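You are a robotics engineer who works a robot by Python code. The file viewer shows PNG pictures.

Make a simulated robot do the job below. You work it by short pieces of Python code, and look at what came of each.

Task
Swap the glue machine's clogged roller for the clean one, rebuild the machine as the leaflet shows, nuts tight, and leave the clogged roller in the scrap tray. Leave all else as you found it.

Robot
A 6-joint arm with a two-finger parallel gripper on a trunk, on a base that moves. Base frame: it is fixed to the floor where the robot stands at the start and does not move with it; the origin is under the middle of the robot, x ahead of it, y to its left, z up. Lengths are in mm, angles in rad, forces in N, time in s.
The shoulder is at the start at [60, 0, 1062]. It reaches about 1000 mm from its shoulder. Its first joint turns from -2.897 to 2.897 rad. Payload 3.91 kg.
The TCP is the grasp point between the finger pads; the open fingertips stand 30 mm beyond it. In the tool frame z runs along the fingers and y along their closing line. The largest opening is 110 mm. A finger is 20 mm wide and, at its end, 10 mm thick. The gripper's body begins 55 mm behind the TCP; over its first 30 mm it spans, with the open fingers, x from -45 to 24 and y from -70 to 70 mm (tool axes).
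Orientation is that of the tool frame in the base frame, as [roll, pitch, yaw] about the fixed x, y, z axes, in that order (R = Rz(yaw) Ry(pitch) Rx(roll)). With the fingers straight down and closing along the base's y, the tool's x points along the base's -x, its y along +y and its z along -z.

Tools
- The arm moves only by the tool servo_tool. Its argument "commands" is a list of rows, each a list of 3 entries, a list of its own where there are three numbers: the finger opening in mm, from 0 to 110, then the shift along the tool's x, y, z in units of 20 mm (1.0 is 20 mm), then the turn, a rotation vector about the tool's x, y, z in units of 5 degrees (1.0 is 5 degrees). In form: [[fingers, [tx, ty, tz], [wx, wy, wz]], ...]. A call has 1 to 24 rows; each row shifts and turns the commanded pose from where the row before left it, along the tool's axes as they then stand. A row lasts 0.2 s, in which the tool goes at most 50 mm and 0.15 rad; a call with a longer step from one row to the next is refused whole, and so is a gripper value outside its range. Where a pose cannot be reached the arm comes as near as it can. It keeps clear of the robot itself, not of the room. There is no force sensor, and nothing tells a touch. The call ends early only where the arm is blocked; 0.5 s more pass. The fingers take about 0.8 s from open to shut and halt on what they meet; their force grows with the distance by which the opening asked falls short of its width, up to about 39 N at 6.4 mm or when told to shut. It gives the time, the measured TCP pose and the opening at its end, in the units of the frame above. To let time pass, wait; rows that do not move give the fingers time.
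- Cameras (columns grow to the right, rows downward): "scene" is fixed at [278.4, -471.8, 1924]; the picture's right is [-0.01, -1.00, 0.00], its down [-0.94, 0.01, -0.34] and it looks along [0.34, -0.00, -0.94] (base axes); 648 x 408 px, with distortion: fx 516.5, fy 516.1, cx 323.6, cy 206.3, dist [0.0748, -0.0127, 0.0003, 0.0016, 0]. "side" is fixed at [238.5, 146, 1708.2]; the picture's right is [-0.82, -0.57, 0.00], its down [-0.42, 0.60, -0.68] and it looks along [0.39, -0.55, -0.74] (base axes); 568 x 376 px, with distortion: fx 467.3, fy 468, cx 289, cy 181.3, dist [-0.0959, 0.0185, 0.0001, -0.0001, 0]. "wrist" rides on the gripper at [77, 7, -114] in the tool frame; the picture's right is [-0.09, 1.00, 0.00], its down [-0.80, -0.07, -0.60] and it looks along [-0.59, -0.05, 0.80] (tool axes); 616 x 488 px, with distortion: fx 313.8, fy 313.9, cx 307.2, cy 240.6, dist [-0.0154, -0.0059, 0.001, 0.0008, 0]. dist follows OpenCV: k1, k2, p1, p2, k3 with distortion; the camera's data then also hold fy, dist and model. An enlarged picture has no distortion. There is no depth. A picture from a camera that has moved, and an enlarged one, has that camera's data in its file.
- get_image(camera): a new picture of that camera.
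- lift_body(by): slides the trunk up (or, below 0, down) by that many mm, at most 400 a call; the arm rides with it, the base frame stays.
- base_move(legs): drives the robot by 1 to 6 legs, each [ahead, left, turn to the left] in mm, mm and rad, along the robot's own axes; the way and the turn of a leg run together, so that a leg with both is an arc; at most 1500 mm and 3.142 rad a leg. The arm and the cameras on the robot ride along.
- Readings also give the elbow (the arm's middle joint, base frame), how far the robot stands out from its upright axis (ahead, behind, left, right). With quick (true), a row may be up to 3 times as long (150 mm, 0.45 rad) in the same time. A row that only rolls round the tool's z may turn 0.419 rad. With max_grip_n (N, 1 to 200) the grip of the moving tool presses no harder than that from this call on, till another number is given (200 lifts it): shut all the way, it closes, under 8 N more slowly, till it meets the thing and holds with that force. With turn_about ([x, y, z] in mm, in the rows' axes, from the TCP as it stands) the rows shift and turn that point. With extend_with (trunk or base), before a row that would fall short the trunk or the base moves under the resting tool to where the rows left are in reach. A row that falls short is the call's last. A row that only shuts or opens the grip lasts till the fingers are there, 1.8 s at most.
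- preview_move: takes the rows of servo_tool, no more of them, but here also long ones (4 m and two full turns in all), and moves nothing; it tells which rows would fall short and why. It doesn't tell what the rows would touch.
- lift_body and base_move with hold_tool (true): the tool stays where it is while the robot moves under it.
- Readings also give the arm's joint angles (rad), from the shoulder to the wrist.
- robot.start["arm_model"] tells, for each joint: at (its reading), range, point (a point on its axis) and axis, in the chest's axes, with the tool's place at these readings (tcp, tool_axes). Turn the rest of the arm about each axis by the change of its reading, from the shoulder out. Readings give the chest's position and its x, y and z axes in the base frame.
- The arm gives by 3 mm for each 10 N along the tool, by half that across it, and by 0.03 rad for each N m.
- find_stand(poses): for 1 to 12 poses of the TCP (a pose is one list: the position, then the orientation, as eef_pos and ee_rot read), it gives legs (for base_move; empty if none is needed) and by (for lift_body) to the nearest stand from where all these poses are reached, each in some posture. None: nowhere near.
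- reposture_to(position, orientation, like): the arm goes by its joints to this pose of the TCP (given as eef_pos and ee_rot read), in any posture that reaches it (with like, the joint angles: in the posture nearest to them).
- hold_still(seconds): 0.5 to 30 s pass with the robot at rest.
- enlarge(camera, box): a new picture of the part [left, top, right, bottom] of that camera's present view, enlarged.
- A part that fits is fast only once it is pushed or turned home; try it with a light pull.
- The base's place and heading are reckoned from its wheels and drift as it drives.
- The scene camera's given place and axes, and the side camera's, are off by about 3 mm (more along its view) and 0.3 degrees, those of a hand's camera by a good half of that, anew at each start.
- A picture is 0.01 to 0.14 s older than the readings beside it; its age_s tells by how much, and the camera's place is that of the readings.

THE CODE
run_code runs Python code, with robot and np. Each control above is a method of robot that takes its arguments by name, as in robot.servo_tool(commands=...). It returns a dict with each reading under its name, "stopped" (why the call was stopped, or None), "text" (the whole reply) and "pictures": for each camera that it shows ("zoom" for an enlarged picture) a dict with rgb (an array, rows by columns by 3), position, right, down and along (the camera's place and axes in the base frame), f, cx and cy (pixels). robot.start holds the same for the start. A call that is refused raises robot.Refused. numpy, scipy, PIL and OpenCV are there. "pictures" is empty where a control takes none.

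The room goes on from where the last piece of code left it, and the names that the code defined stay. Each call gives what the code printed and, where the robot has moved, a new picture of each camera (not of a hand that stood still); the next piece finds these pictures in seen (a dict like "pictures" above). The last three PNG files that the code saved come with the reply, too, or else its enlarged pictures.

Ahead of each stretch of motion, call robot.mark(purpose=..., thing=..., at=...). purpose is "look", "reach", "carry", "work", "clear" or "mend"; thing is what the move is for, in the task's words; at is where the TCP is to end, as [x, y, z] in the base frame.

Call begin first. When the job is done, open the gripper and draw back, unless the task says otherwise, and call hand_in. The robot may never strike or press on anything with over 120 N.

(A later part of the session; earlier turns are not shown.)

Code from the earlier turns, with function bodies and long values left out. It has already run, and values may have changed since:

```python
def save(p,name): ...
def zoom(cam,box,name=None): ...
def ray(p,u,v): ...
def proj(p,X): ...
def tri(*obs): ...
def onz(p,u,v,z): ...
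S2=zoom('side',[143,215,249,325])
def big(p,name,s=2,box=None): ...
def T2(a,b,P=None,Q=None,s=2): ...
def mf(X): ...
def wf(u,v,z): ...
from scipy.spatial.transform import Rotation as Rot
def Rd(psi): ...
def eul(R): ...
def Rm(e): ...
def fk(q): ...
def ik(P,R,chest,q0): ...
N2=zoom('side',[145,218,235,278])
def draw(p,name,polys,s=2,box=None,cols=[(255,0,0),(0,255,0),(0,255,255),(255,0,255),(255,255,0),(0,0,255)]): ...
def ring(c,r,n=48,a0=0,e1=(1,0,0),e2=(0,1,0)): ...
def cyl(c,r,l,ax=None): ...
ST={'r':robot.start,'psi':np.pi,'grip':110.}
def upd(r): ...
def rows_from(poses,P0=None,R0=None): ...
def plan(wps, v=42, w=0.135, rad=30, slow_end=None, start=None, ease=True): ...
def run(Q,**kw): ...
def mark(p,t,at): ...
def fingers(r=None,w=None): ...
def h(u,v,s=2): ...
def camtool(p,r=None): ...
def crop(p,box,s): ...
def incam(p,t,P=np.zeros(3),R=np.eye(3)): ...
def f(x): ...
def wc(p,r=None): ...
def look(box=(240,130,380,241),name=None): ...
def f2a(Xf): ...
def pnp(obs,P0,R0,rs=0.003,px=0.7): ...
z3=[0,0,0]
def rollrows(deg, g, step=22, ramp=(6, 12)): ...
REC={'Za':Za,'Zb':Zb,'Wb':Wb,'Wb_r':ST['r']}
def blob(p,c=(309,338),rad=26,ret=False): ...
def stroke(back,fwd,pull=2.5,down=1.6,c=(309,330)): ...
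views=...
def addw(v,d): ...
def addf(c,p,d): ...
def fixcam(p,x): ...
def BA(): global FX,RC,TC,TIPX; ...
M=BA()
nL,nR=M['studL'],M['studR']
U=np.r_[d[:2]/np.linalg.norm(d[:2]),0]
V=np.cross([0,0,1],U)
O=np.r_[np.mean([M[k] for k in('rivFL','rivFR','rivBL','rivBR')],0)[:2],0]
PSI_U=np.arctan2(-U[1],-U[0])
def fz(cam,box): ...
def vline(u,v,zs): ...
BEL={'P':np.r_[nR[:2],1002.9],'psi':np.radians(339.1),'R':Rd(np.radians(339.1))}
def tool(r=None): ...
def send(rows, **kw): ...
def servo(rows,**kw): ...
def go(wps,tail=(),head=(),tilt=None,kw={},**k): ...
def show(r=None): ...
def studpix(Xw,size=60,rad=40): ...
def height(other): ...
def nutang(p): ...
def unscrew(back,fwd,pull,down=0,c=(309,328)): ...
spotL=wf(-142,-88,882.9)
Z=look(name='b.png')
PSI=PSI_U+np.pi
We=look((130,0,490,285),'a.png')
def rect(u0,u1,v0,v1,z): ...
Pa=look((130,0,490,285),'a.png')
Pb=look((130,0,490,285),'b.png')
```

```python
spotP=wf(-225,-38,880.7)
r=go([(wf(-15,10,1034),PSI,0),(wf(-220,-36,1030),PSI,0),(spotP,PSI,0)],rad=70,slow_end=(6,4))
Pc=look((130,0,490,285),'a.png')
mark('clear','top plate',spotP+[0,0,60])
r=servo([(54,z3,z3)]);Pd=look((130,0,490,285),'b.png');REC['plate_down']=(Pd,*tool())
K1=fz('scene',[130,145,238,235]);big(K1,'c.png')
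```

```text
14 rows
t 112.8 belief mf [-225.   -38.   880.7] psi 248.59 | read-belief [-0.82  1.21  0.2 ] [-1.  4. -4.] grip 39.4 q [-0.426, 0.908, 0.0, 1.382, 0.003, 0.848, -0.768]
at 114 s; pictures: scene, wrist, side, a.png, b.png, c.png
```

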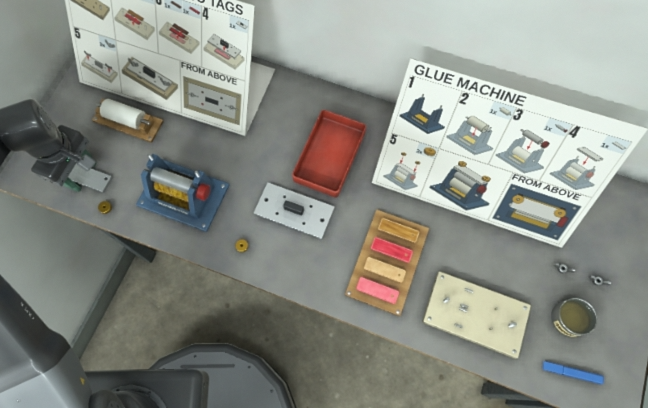

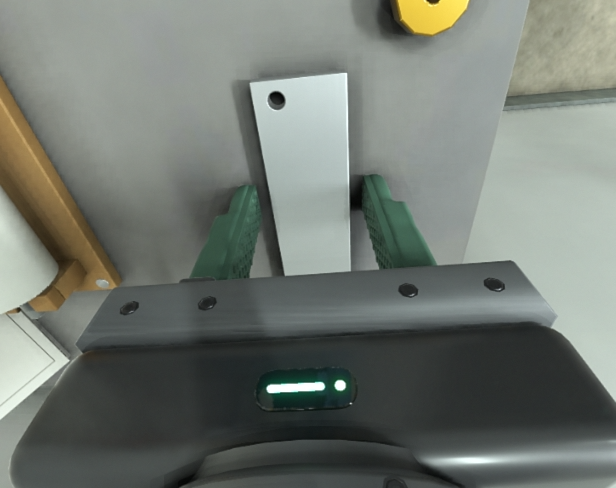

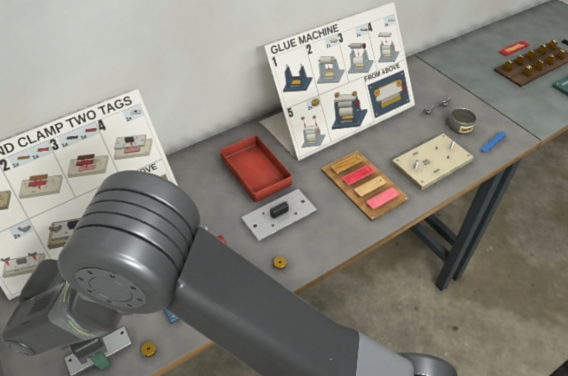

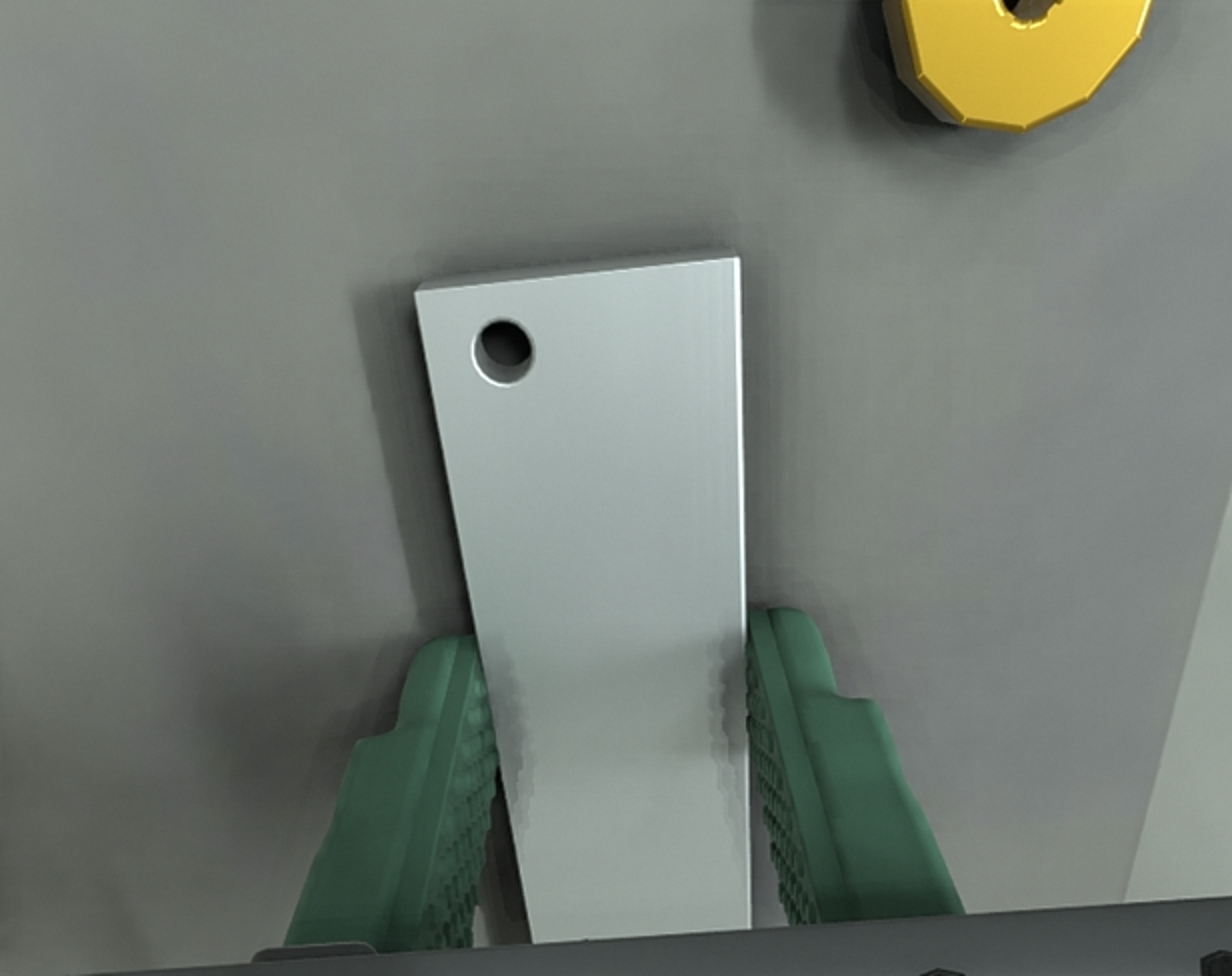

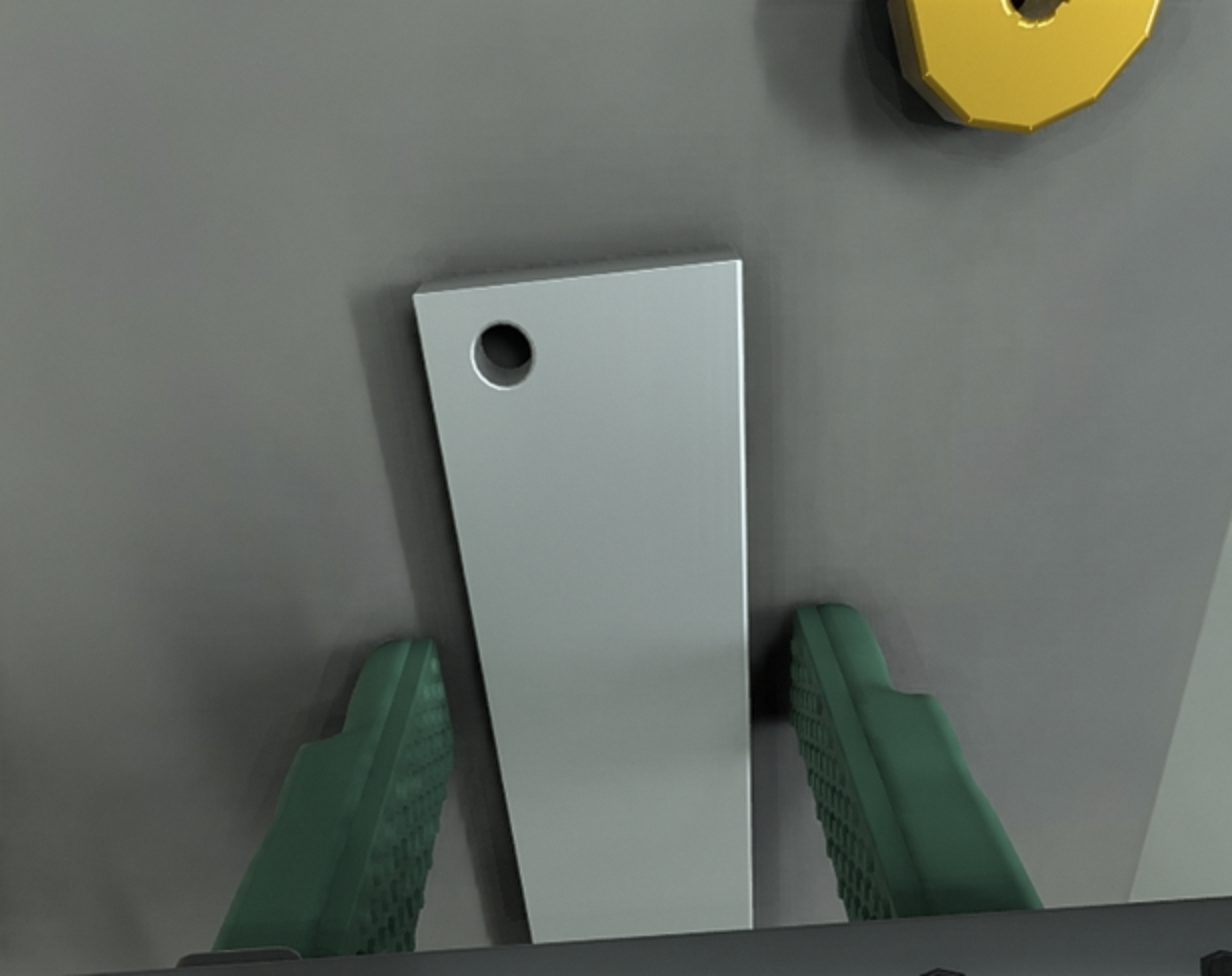

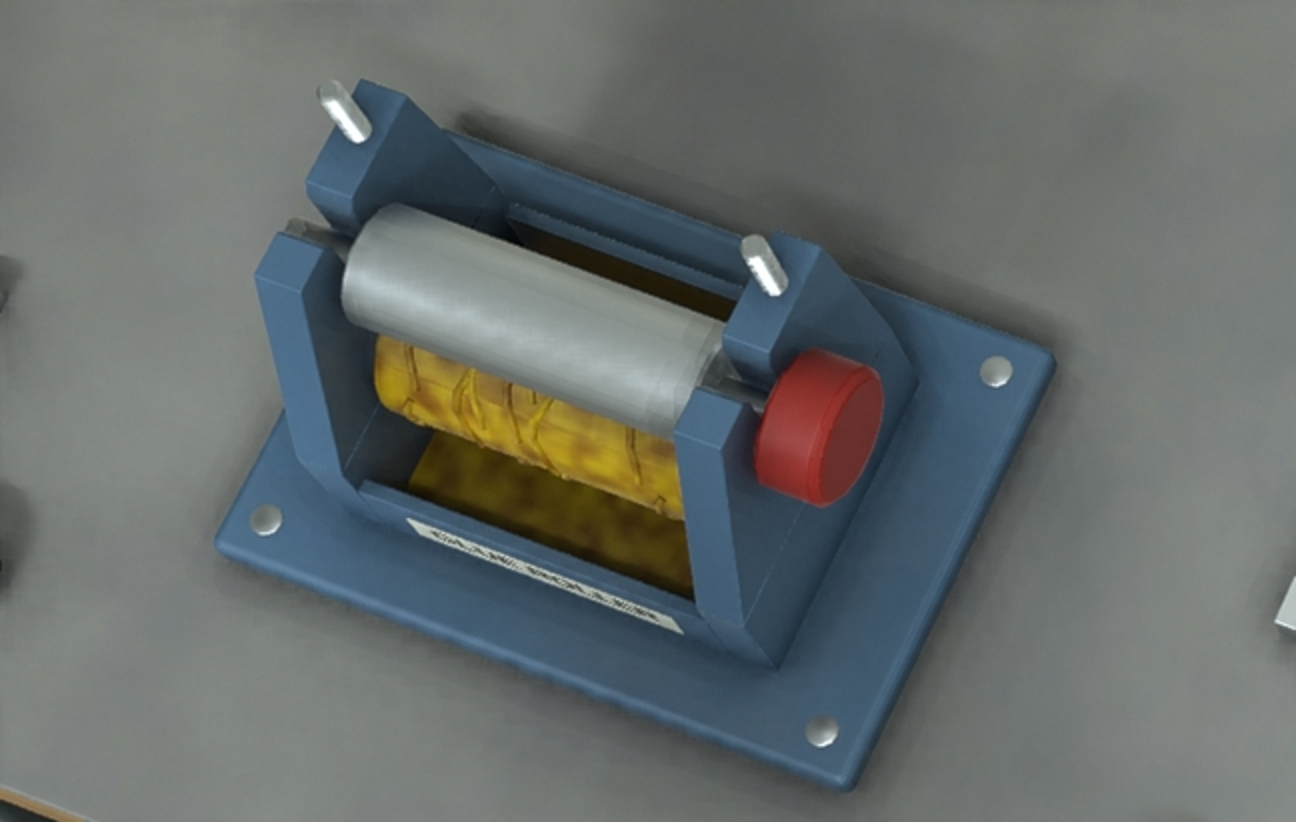

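```python
S2c=fixcam(S2,FX[1]);N2c=fixcam(N2,FX[1])
for q in [(322,406),(347,473)]:
    o,d=ray(S2c,*h(*q));t=-((o-O)@V)/(d@V);print(mf(o+t*d))
def cy(u0,u1,v,z,r): 
    return [ring(wf(u,v,z),r,e1=V,e2=(0,0,1)) for u in (u0,u1)]
pl=cy(-44,44,0,936,16)+cy(-44,44,0,900,20)+cy(62,78,0,936,17)+cy(-65,62,0,936,4)+cy(-65,65,0,900,4)
draw(K1,'a.png',pl);draw(S2c,'b.png',pl);draw(We,'c.png',pl)
```

```text
[-64.6    0.   937.04]
[-64.81   0.   900.3 ]
at 114 s; pictures: a.png, b.png, c.png
```

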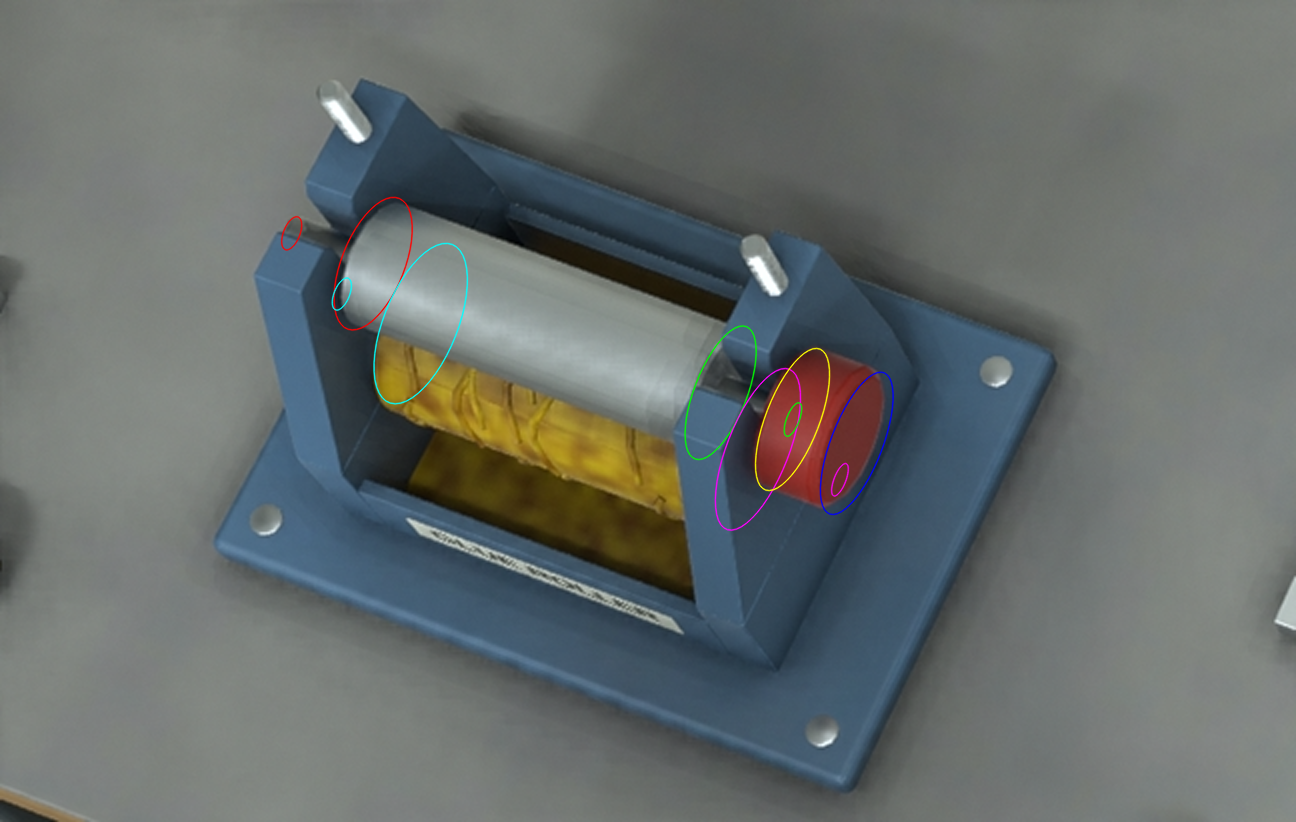

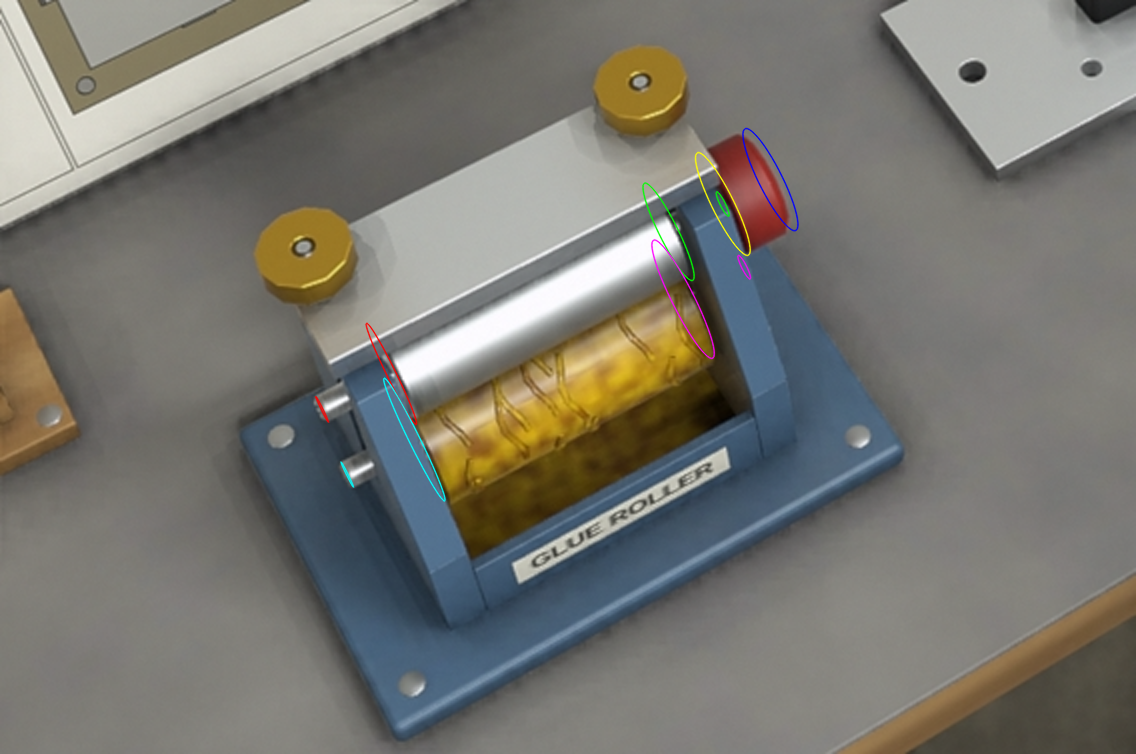

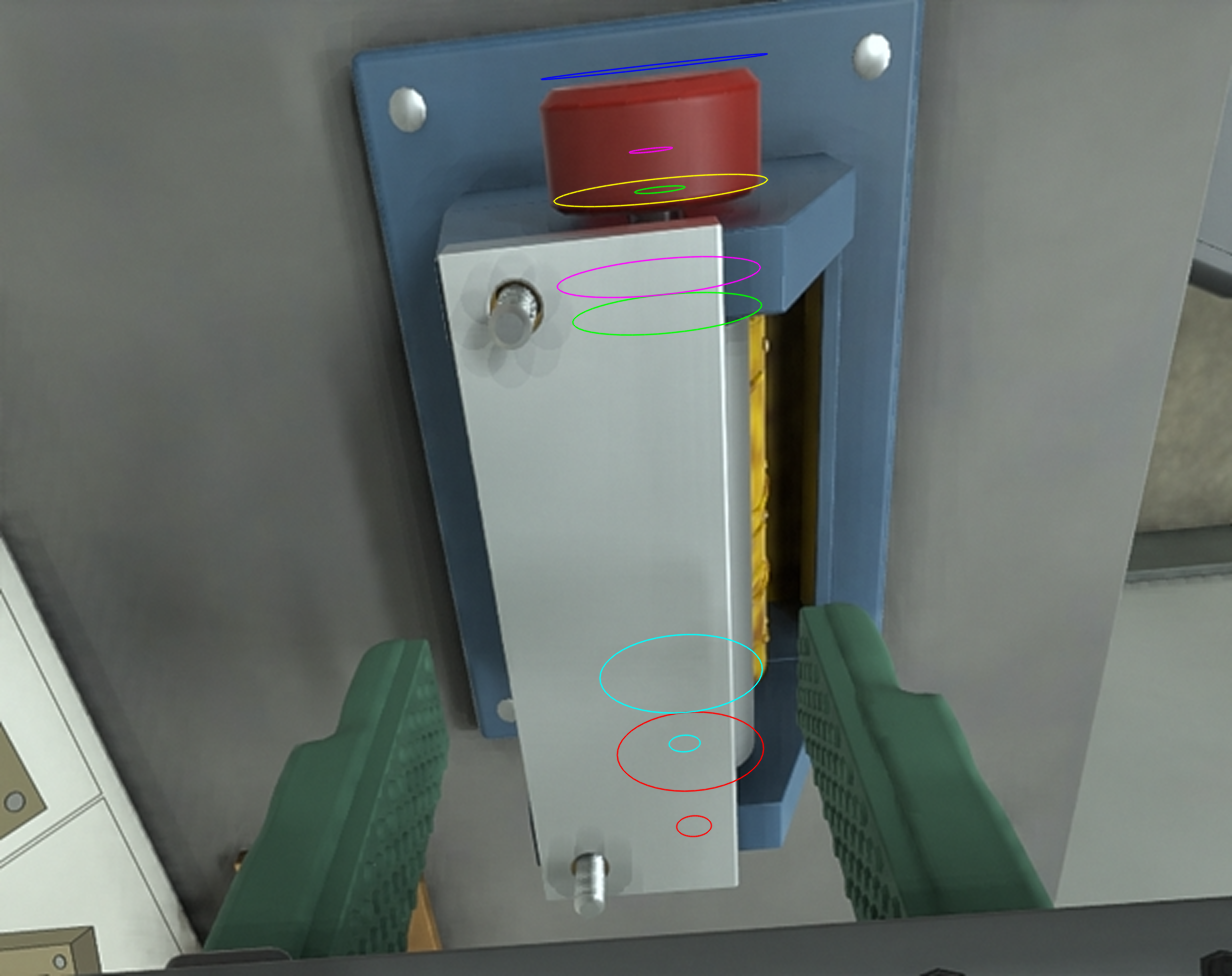

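```python
gU=wf(4,0.2,954.5)
mark('reach','upper roller with knob',gU)
r=go([(spotP+[0,0,30],None,54),(wf(-205,-35,1040),PSI,50),(wf(4,0.2,1040),PSI,46),(gU,PSI,46)],rad=65,slow_end=(10,8))
Ua=look((130,0,490,285),'a.png')
draw(Ua,'b.png',cy(-43,43,0,935.5,15)+cy(60,76,0,935.5,17)+[[M[k]] for k in ('studL','studR','rivFR','rivBR')])
```

```text
15 rows
t 117.0 belief mf [  4.    0.2 954.5] psi 248.59 | read-belief [-2.88 -0.75 -1.4 ] [-1. -0. -3.] grip 46.0 q [-0.01, 0.668, 0.0, 1.593, 0.005, 0.874, -1.183]
at 117 s; pictures: scene, wrist, side, a.png, b.png
```

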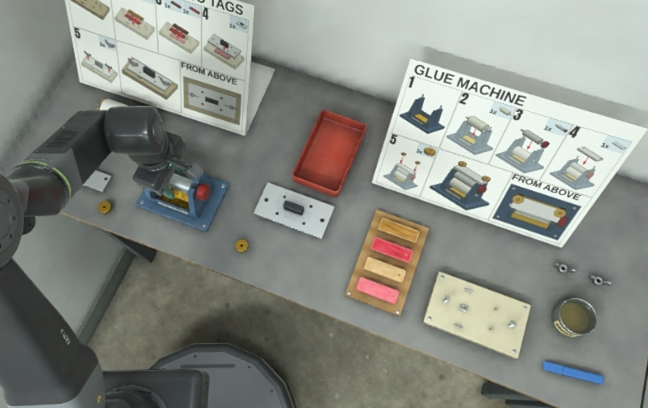

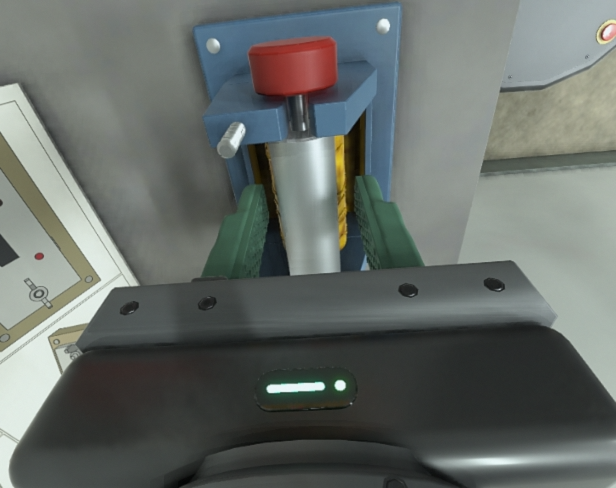

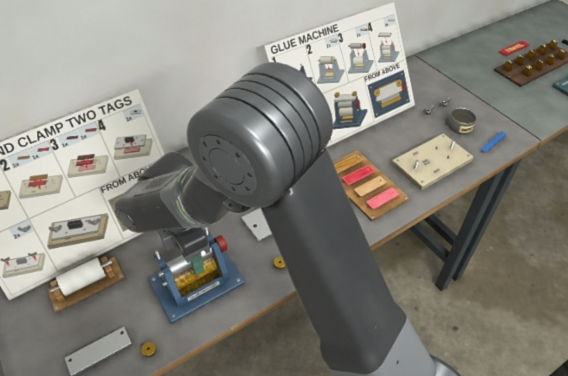

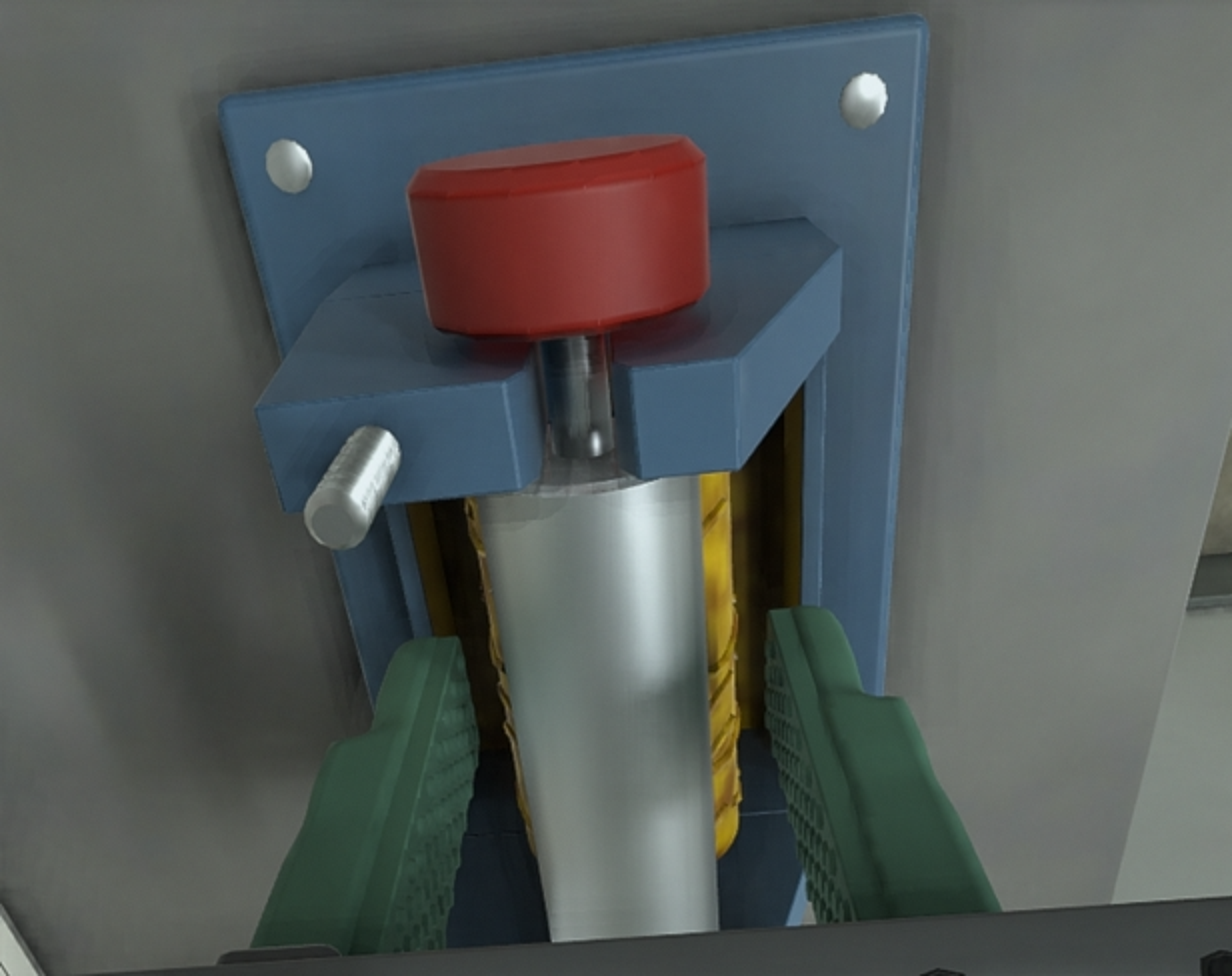

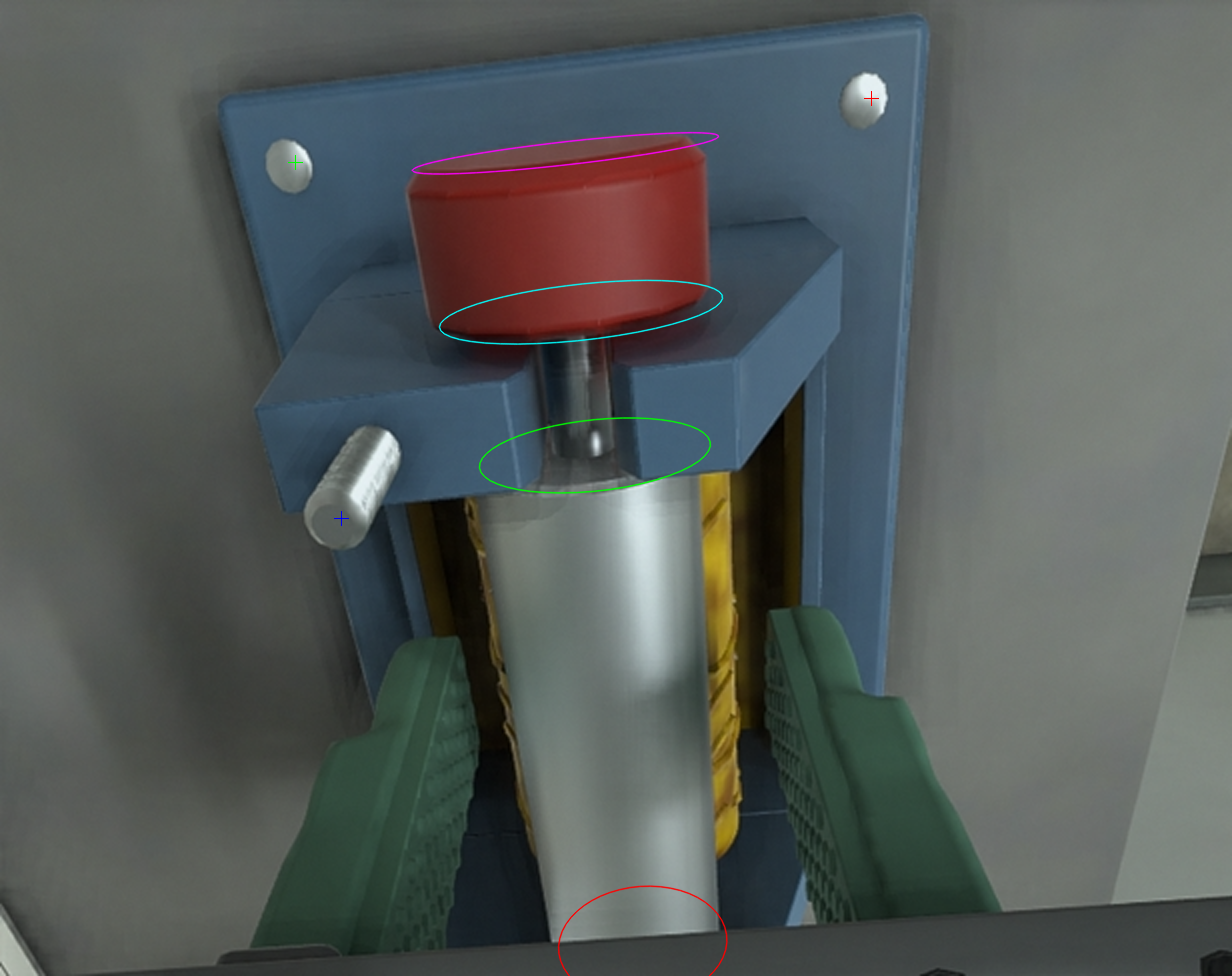

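```python
def fixbel(p,d,rs=0.002,apply=True):
    Pp,Rp,res=pnp([(p,M[k],h(*q)) for k,q in d.items()],BEL['P'],BEL['R'],rs)
    print('hand at',mf(Pp),'belief',mf(BEL['P']),'drot',1000*Rot.from_matrix(Rp@BEL['R'].T).as_rotvec(),'res',res[:-6])
    if apply: BEL['P']=Pp;BEL['R']=Rp;a=np.arctan2(Rp[1,0],Rp[0,0]);BEL['psi']=a+2*np.pi*np.round((BEL['psi']-a)/(2*np.pi))
dU={'rivBR':(288,166),'rivFR':(864,100),'studR':(331,523),'cheekR_top_outer_front':(737,358),'cheekR_top_inner_front':(739,470)}
views['Ua']=(Ua,*tool());addw('Ua',dU)
fixbel(Ua,dU)
r=go([(wf(4,0.4,954.5),PSI,40)],tail=(0,),tilt=z3)
Ub=look((130,0,490,285),'a.png');REC['upper_grip']=(Ub,*tool())
mark('carry','upper roller with knob',wf(-215,36,885))
r=go([(wf(4,0.4,990),PSI,0)],v=10)
Uc=look((130,0,490,285),'b.png');REC['upper_above']=(Uc,*tool())
```

```text
hand at [  4.25  -0.43 952.84] belief [  4.    0.2 954.5] drot [0.19 3.33 0.91] res [-0.01 -0.43  1.97  1.02  0.8   2.1  -0.49 -1.88 -1.76 -0.93]
2 rows
t 118.1 belief mf [  4.    0.4 954.5] psi 248.59 | read-belief [-0.26 -0.98  3.7 ] [ 3. -2. -5.] grip 28.9 q [-0.009, 0.665, 0.0, 1.59, 0.009, 0.878, -1.189]
4 rows
t 119.4 belief mf [  4.    0.4 990. ] psi 248.59 | read-belief [-0.26 -1.48  2.4 ] [ 4. -2. -5.] grip 28.9 q [-0.009, 0.604, 0.0, 1.562, 0.012, 0.967, -1.189]
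at 119 s; pictures: scene, wrist, side, a.png, b.png
```

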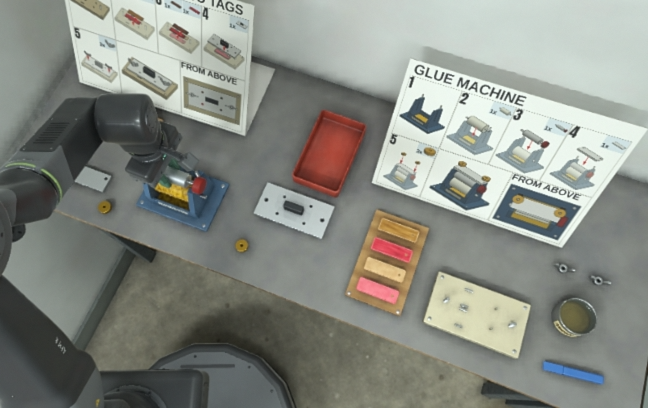

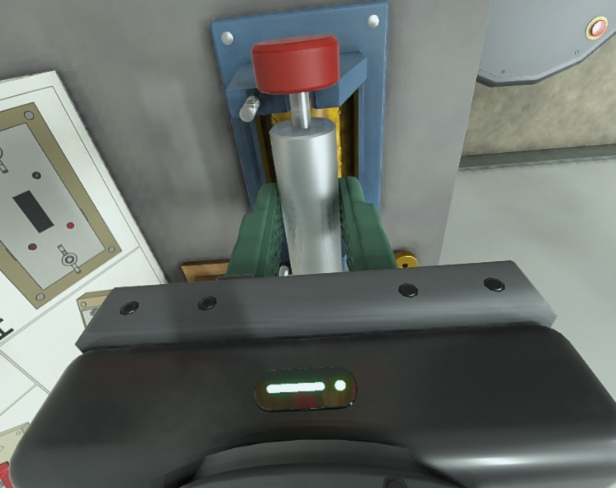

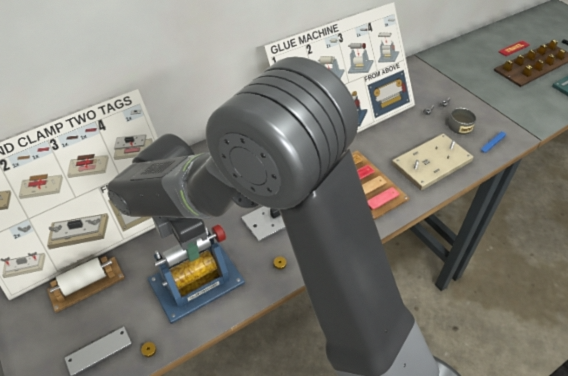

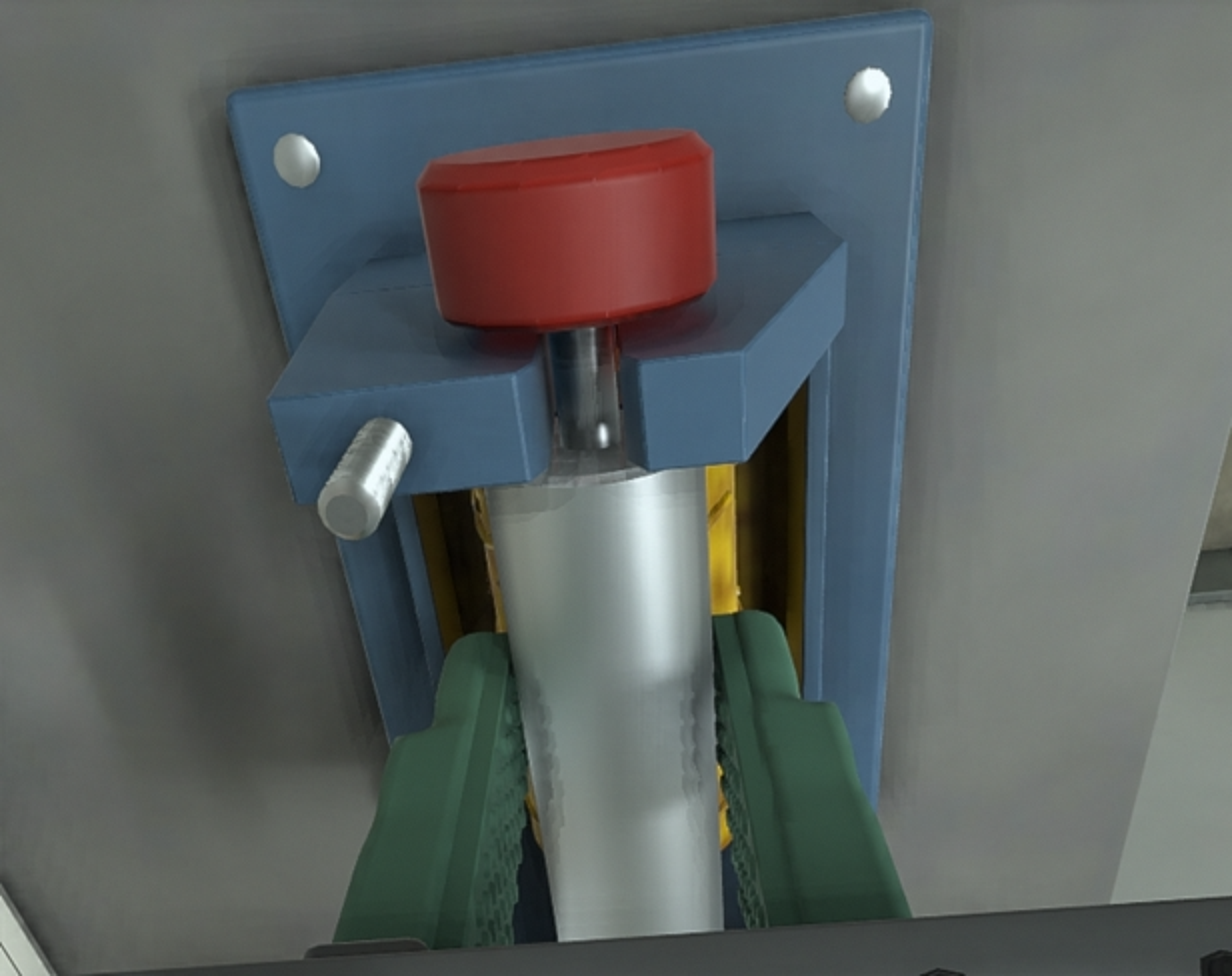

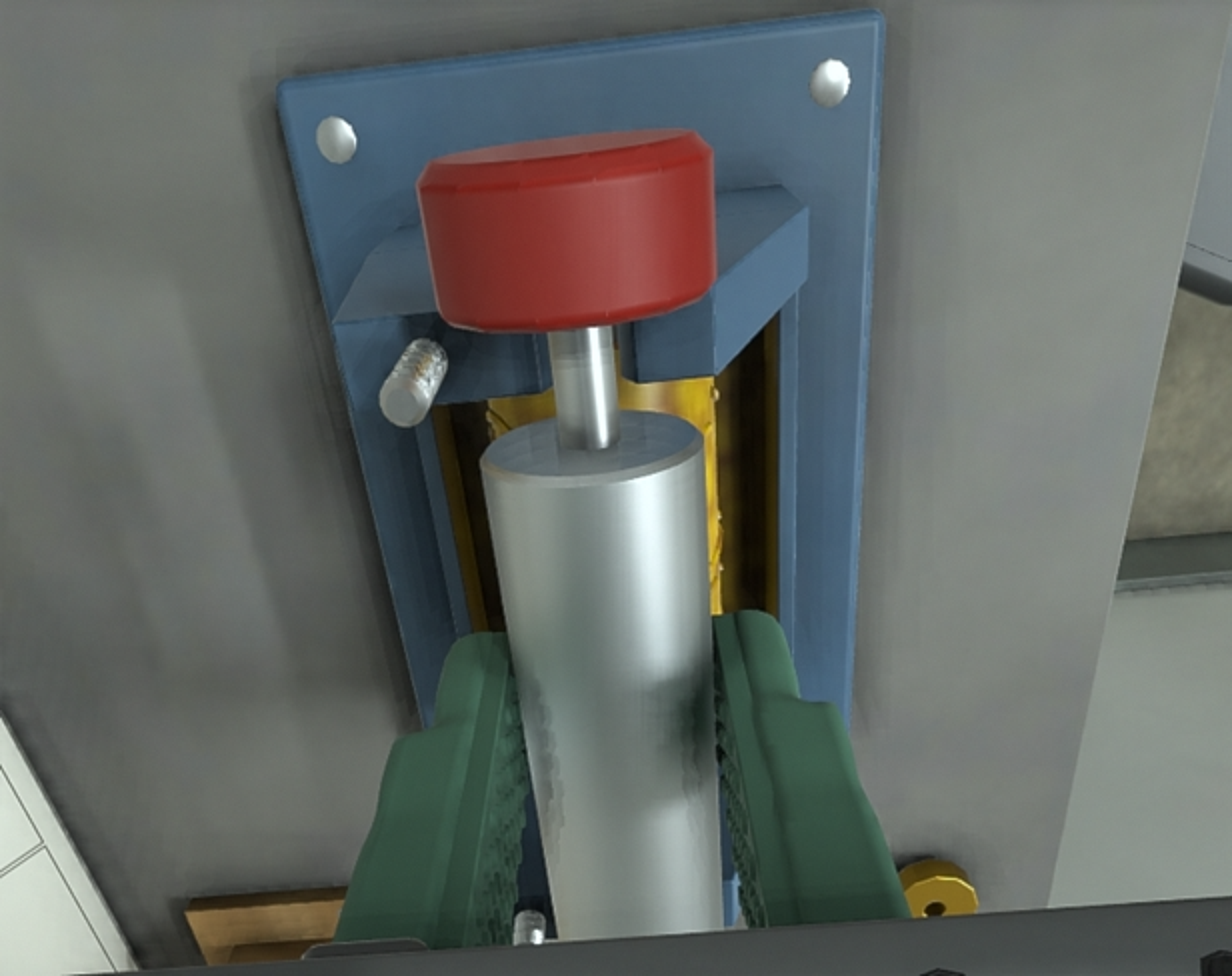

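```python
views['Uc']=(Uc,*tool(ST['r']));addw('Uc',{'rivBR':(336,139),'rivFR':(830,83),'studR':(402,405),'cheekR_top_inner_front':(715,375)})
M2=BA()
for k in ('studL','studR','rivFL','rivFR','rivBL','rivBR','cheekR_top_outer_front','cheekR_top_inner_front','cheekL_top_outer_front','cheekL_top_inner_front','plateFL','plateFR','caxL','caxR','crivL','crivR'): print(k,mf(M2[k]),mf(M2[k])-mf(M[k]))
```

```text
rms 0.5420852056004263 TC [  80.73    5.4  -119.41] [-0.24 -0.04  0.06] [-0.05 -0.09]
[[-3.78  2.22  3.76]
 [-1.22 -1.68  0.45]] [[ 0.15  0.2   0.09]
 [-0.15  0.16  0.01]]
Wz [ 695.49 -217.59 1022.21] [-0.41 -0.09 -1.69] [-0.35  1.26  1.19]
Wz2 [ 682.9  -213.88  996.51] [0.2  0.52 0.51] [-0.68 -1.77  1.12]
Wb [ 685.01 -214.46  996.76] [0.81 0.44 0.56] [-2.74 -1.15 -4.59]
Wc [ 684.22 -214.17  997.19] [-0.28 -1.37  0.09] [-0.44 -1.97  0.71]
Wd [ 722.74 -117.52 1014.81] [ 0.22 -0.05  0.81] [ 1.18 -1.87  0.5 ]
Wl [ 722.49 -117.94 1000.31] [-0.03 -0.48 -0.39] [0.44 1.   0.  ]
We [ 694.51 -162.66 1012.6 ] [ 0.02 -0.54  0.6 ] [ 3.86  1.21 -0.34]
Ua [ 680.87 -161.34  953.52] [-0.71  0.   -0.98] [-2.62  1.99 -1.94]
Uc [ 681.72 -161.22  992.29] [ 0.22  1.68 -0.11] [ 1.89 -0.36  2.68]
studL [-51.72  22.37 978.4 ] [ 0.07  0.07 -0.13]
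studR [ 52.18  22.39 978.47] [ 0.1  0.1 -0. ]
rivFL [-73.71 -49.   860.64] [ 0.35  0.16 -0.07]
rivFR [ 74.35 -48.68 860.59] [ 0.29  0.36 -0.11]
rivBL [-73.89  49.24 860.58] [ 0.19  0.26 -0.1 ]
rivBR [ 74.28  49.41 860.74] [ 0.19  0.19 -0.01]
cheekR_top_outer_front [ 57.96 -17.23 955.96] [-0.34 -0.11  0.57]
cheekR_top_inner_front [ 46.34 -17.21 956.16] [-0.09 -0.34  1.01]
cheekL_top_outer_front [-57.56 -17.13 956.1 ] [ 0.1   0.07 -0.08]
cheekL_top_inner_front [-45.85 -17.41 956.08] [ 0.11  0.11 -0.04]
plateFL [-59.58  -7.31 964.98] [ 0.1   0.09 -0.02]
plateFR [ 60.22  -7.13 965.35] [0.05 0.03 0.03]
caxL [-265.09  119.91  884.69] [ 0.32  0.01 -0.07]
caxR [-134.85  120.06  884.64] [ 0.21  0.12 -0.05]
crivL [-268.79   96.99  858.09] [ 0.35  0.06 -0.12]
crivR [-130.87   97.3   858.08] [ 0.25  0.16 -0.08]
at 119 s; pictures: none, as the robot has not moved
```

```python
M=M2;O=O+0.24*U+0.27*V;nL,nR=M['studL'],M['studR']
BEL['P'][2]+=1.2
spotU=wf(-215,36,886.2);TU=np.array([0,np.radians(1.1),0])
r=go([(BEL['P']+[0,0,12],PSI,0),(wf(-10,2,1042),PSI,0),(wf(-212,35,1036),PSI,0),(spotU,PSI,0)],rad=70,slow_end=(6,4),tilt=TU)
Ud=look((130,0,490,285),'a.png')
mark('clear','upper roller with knob',spotU+[0,0,60])
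r=servo([(33,z3,z3),(44,z3,z3)]);Ue=look((130,0,490,285),'b.png')
import time;time.sleep(1.5);Uf=look((130,0,490,285),'c.png');REC['upper_down']=(Uf,*tool())
```

```text
15 rows
t 122.7 belief mf [-215.    36.   886.2] psi 248.59 | read-belief [-1.02 -0.14  1.6 ] [ 6. -1. -4.] grip 28.9 q [-0.328, 0.984, 0.0, 1.183, -0.007, 0.976, -0.857]
at 124 s; pictures: scene, wrist, side, a.png, b.png, c.png
```

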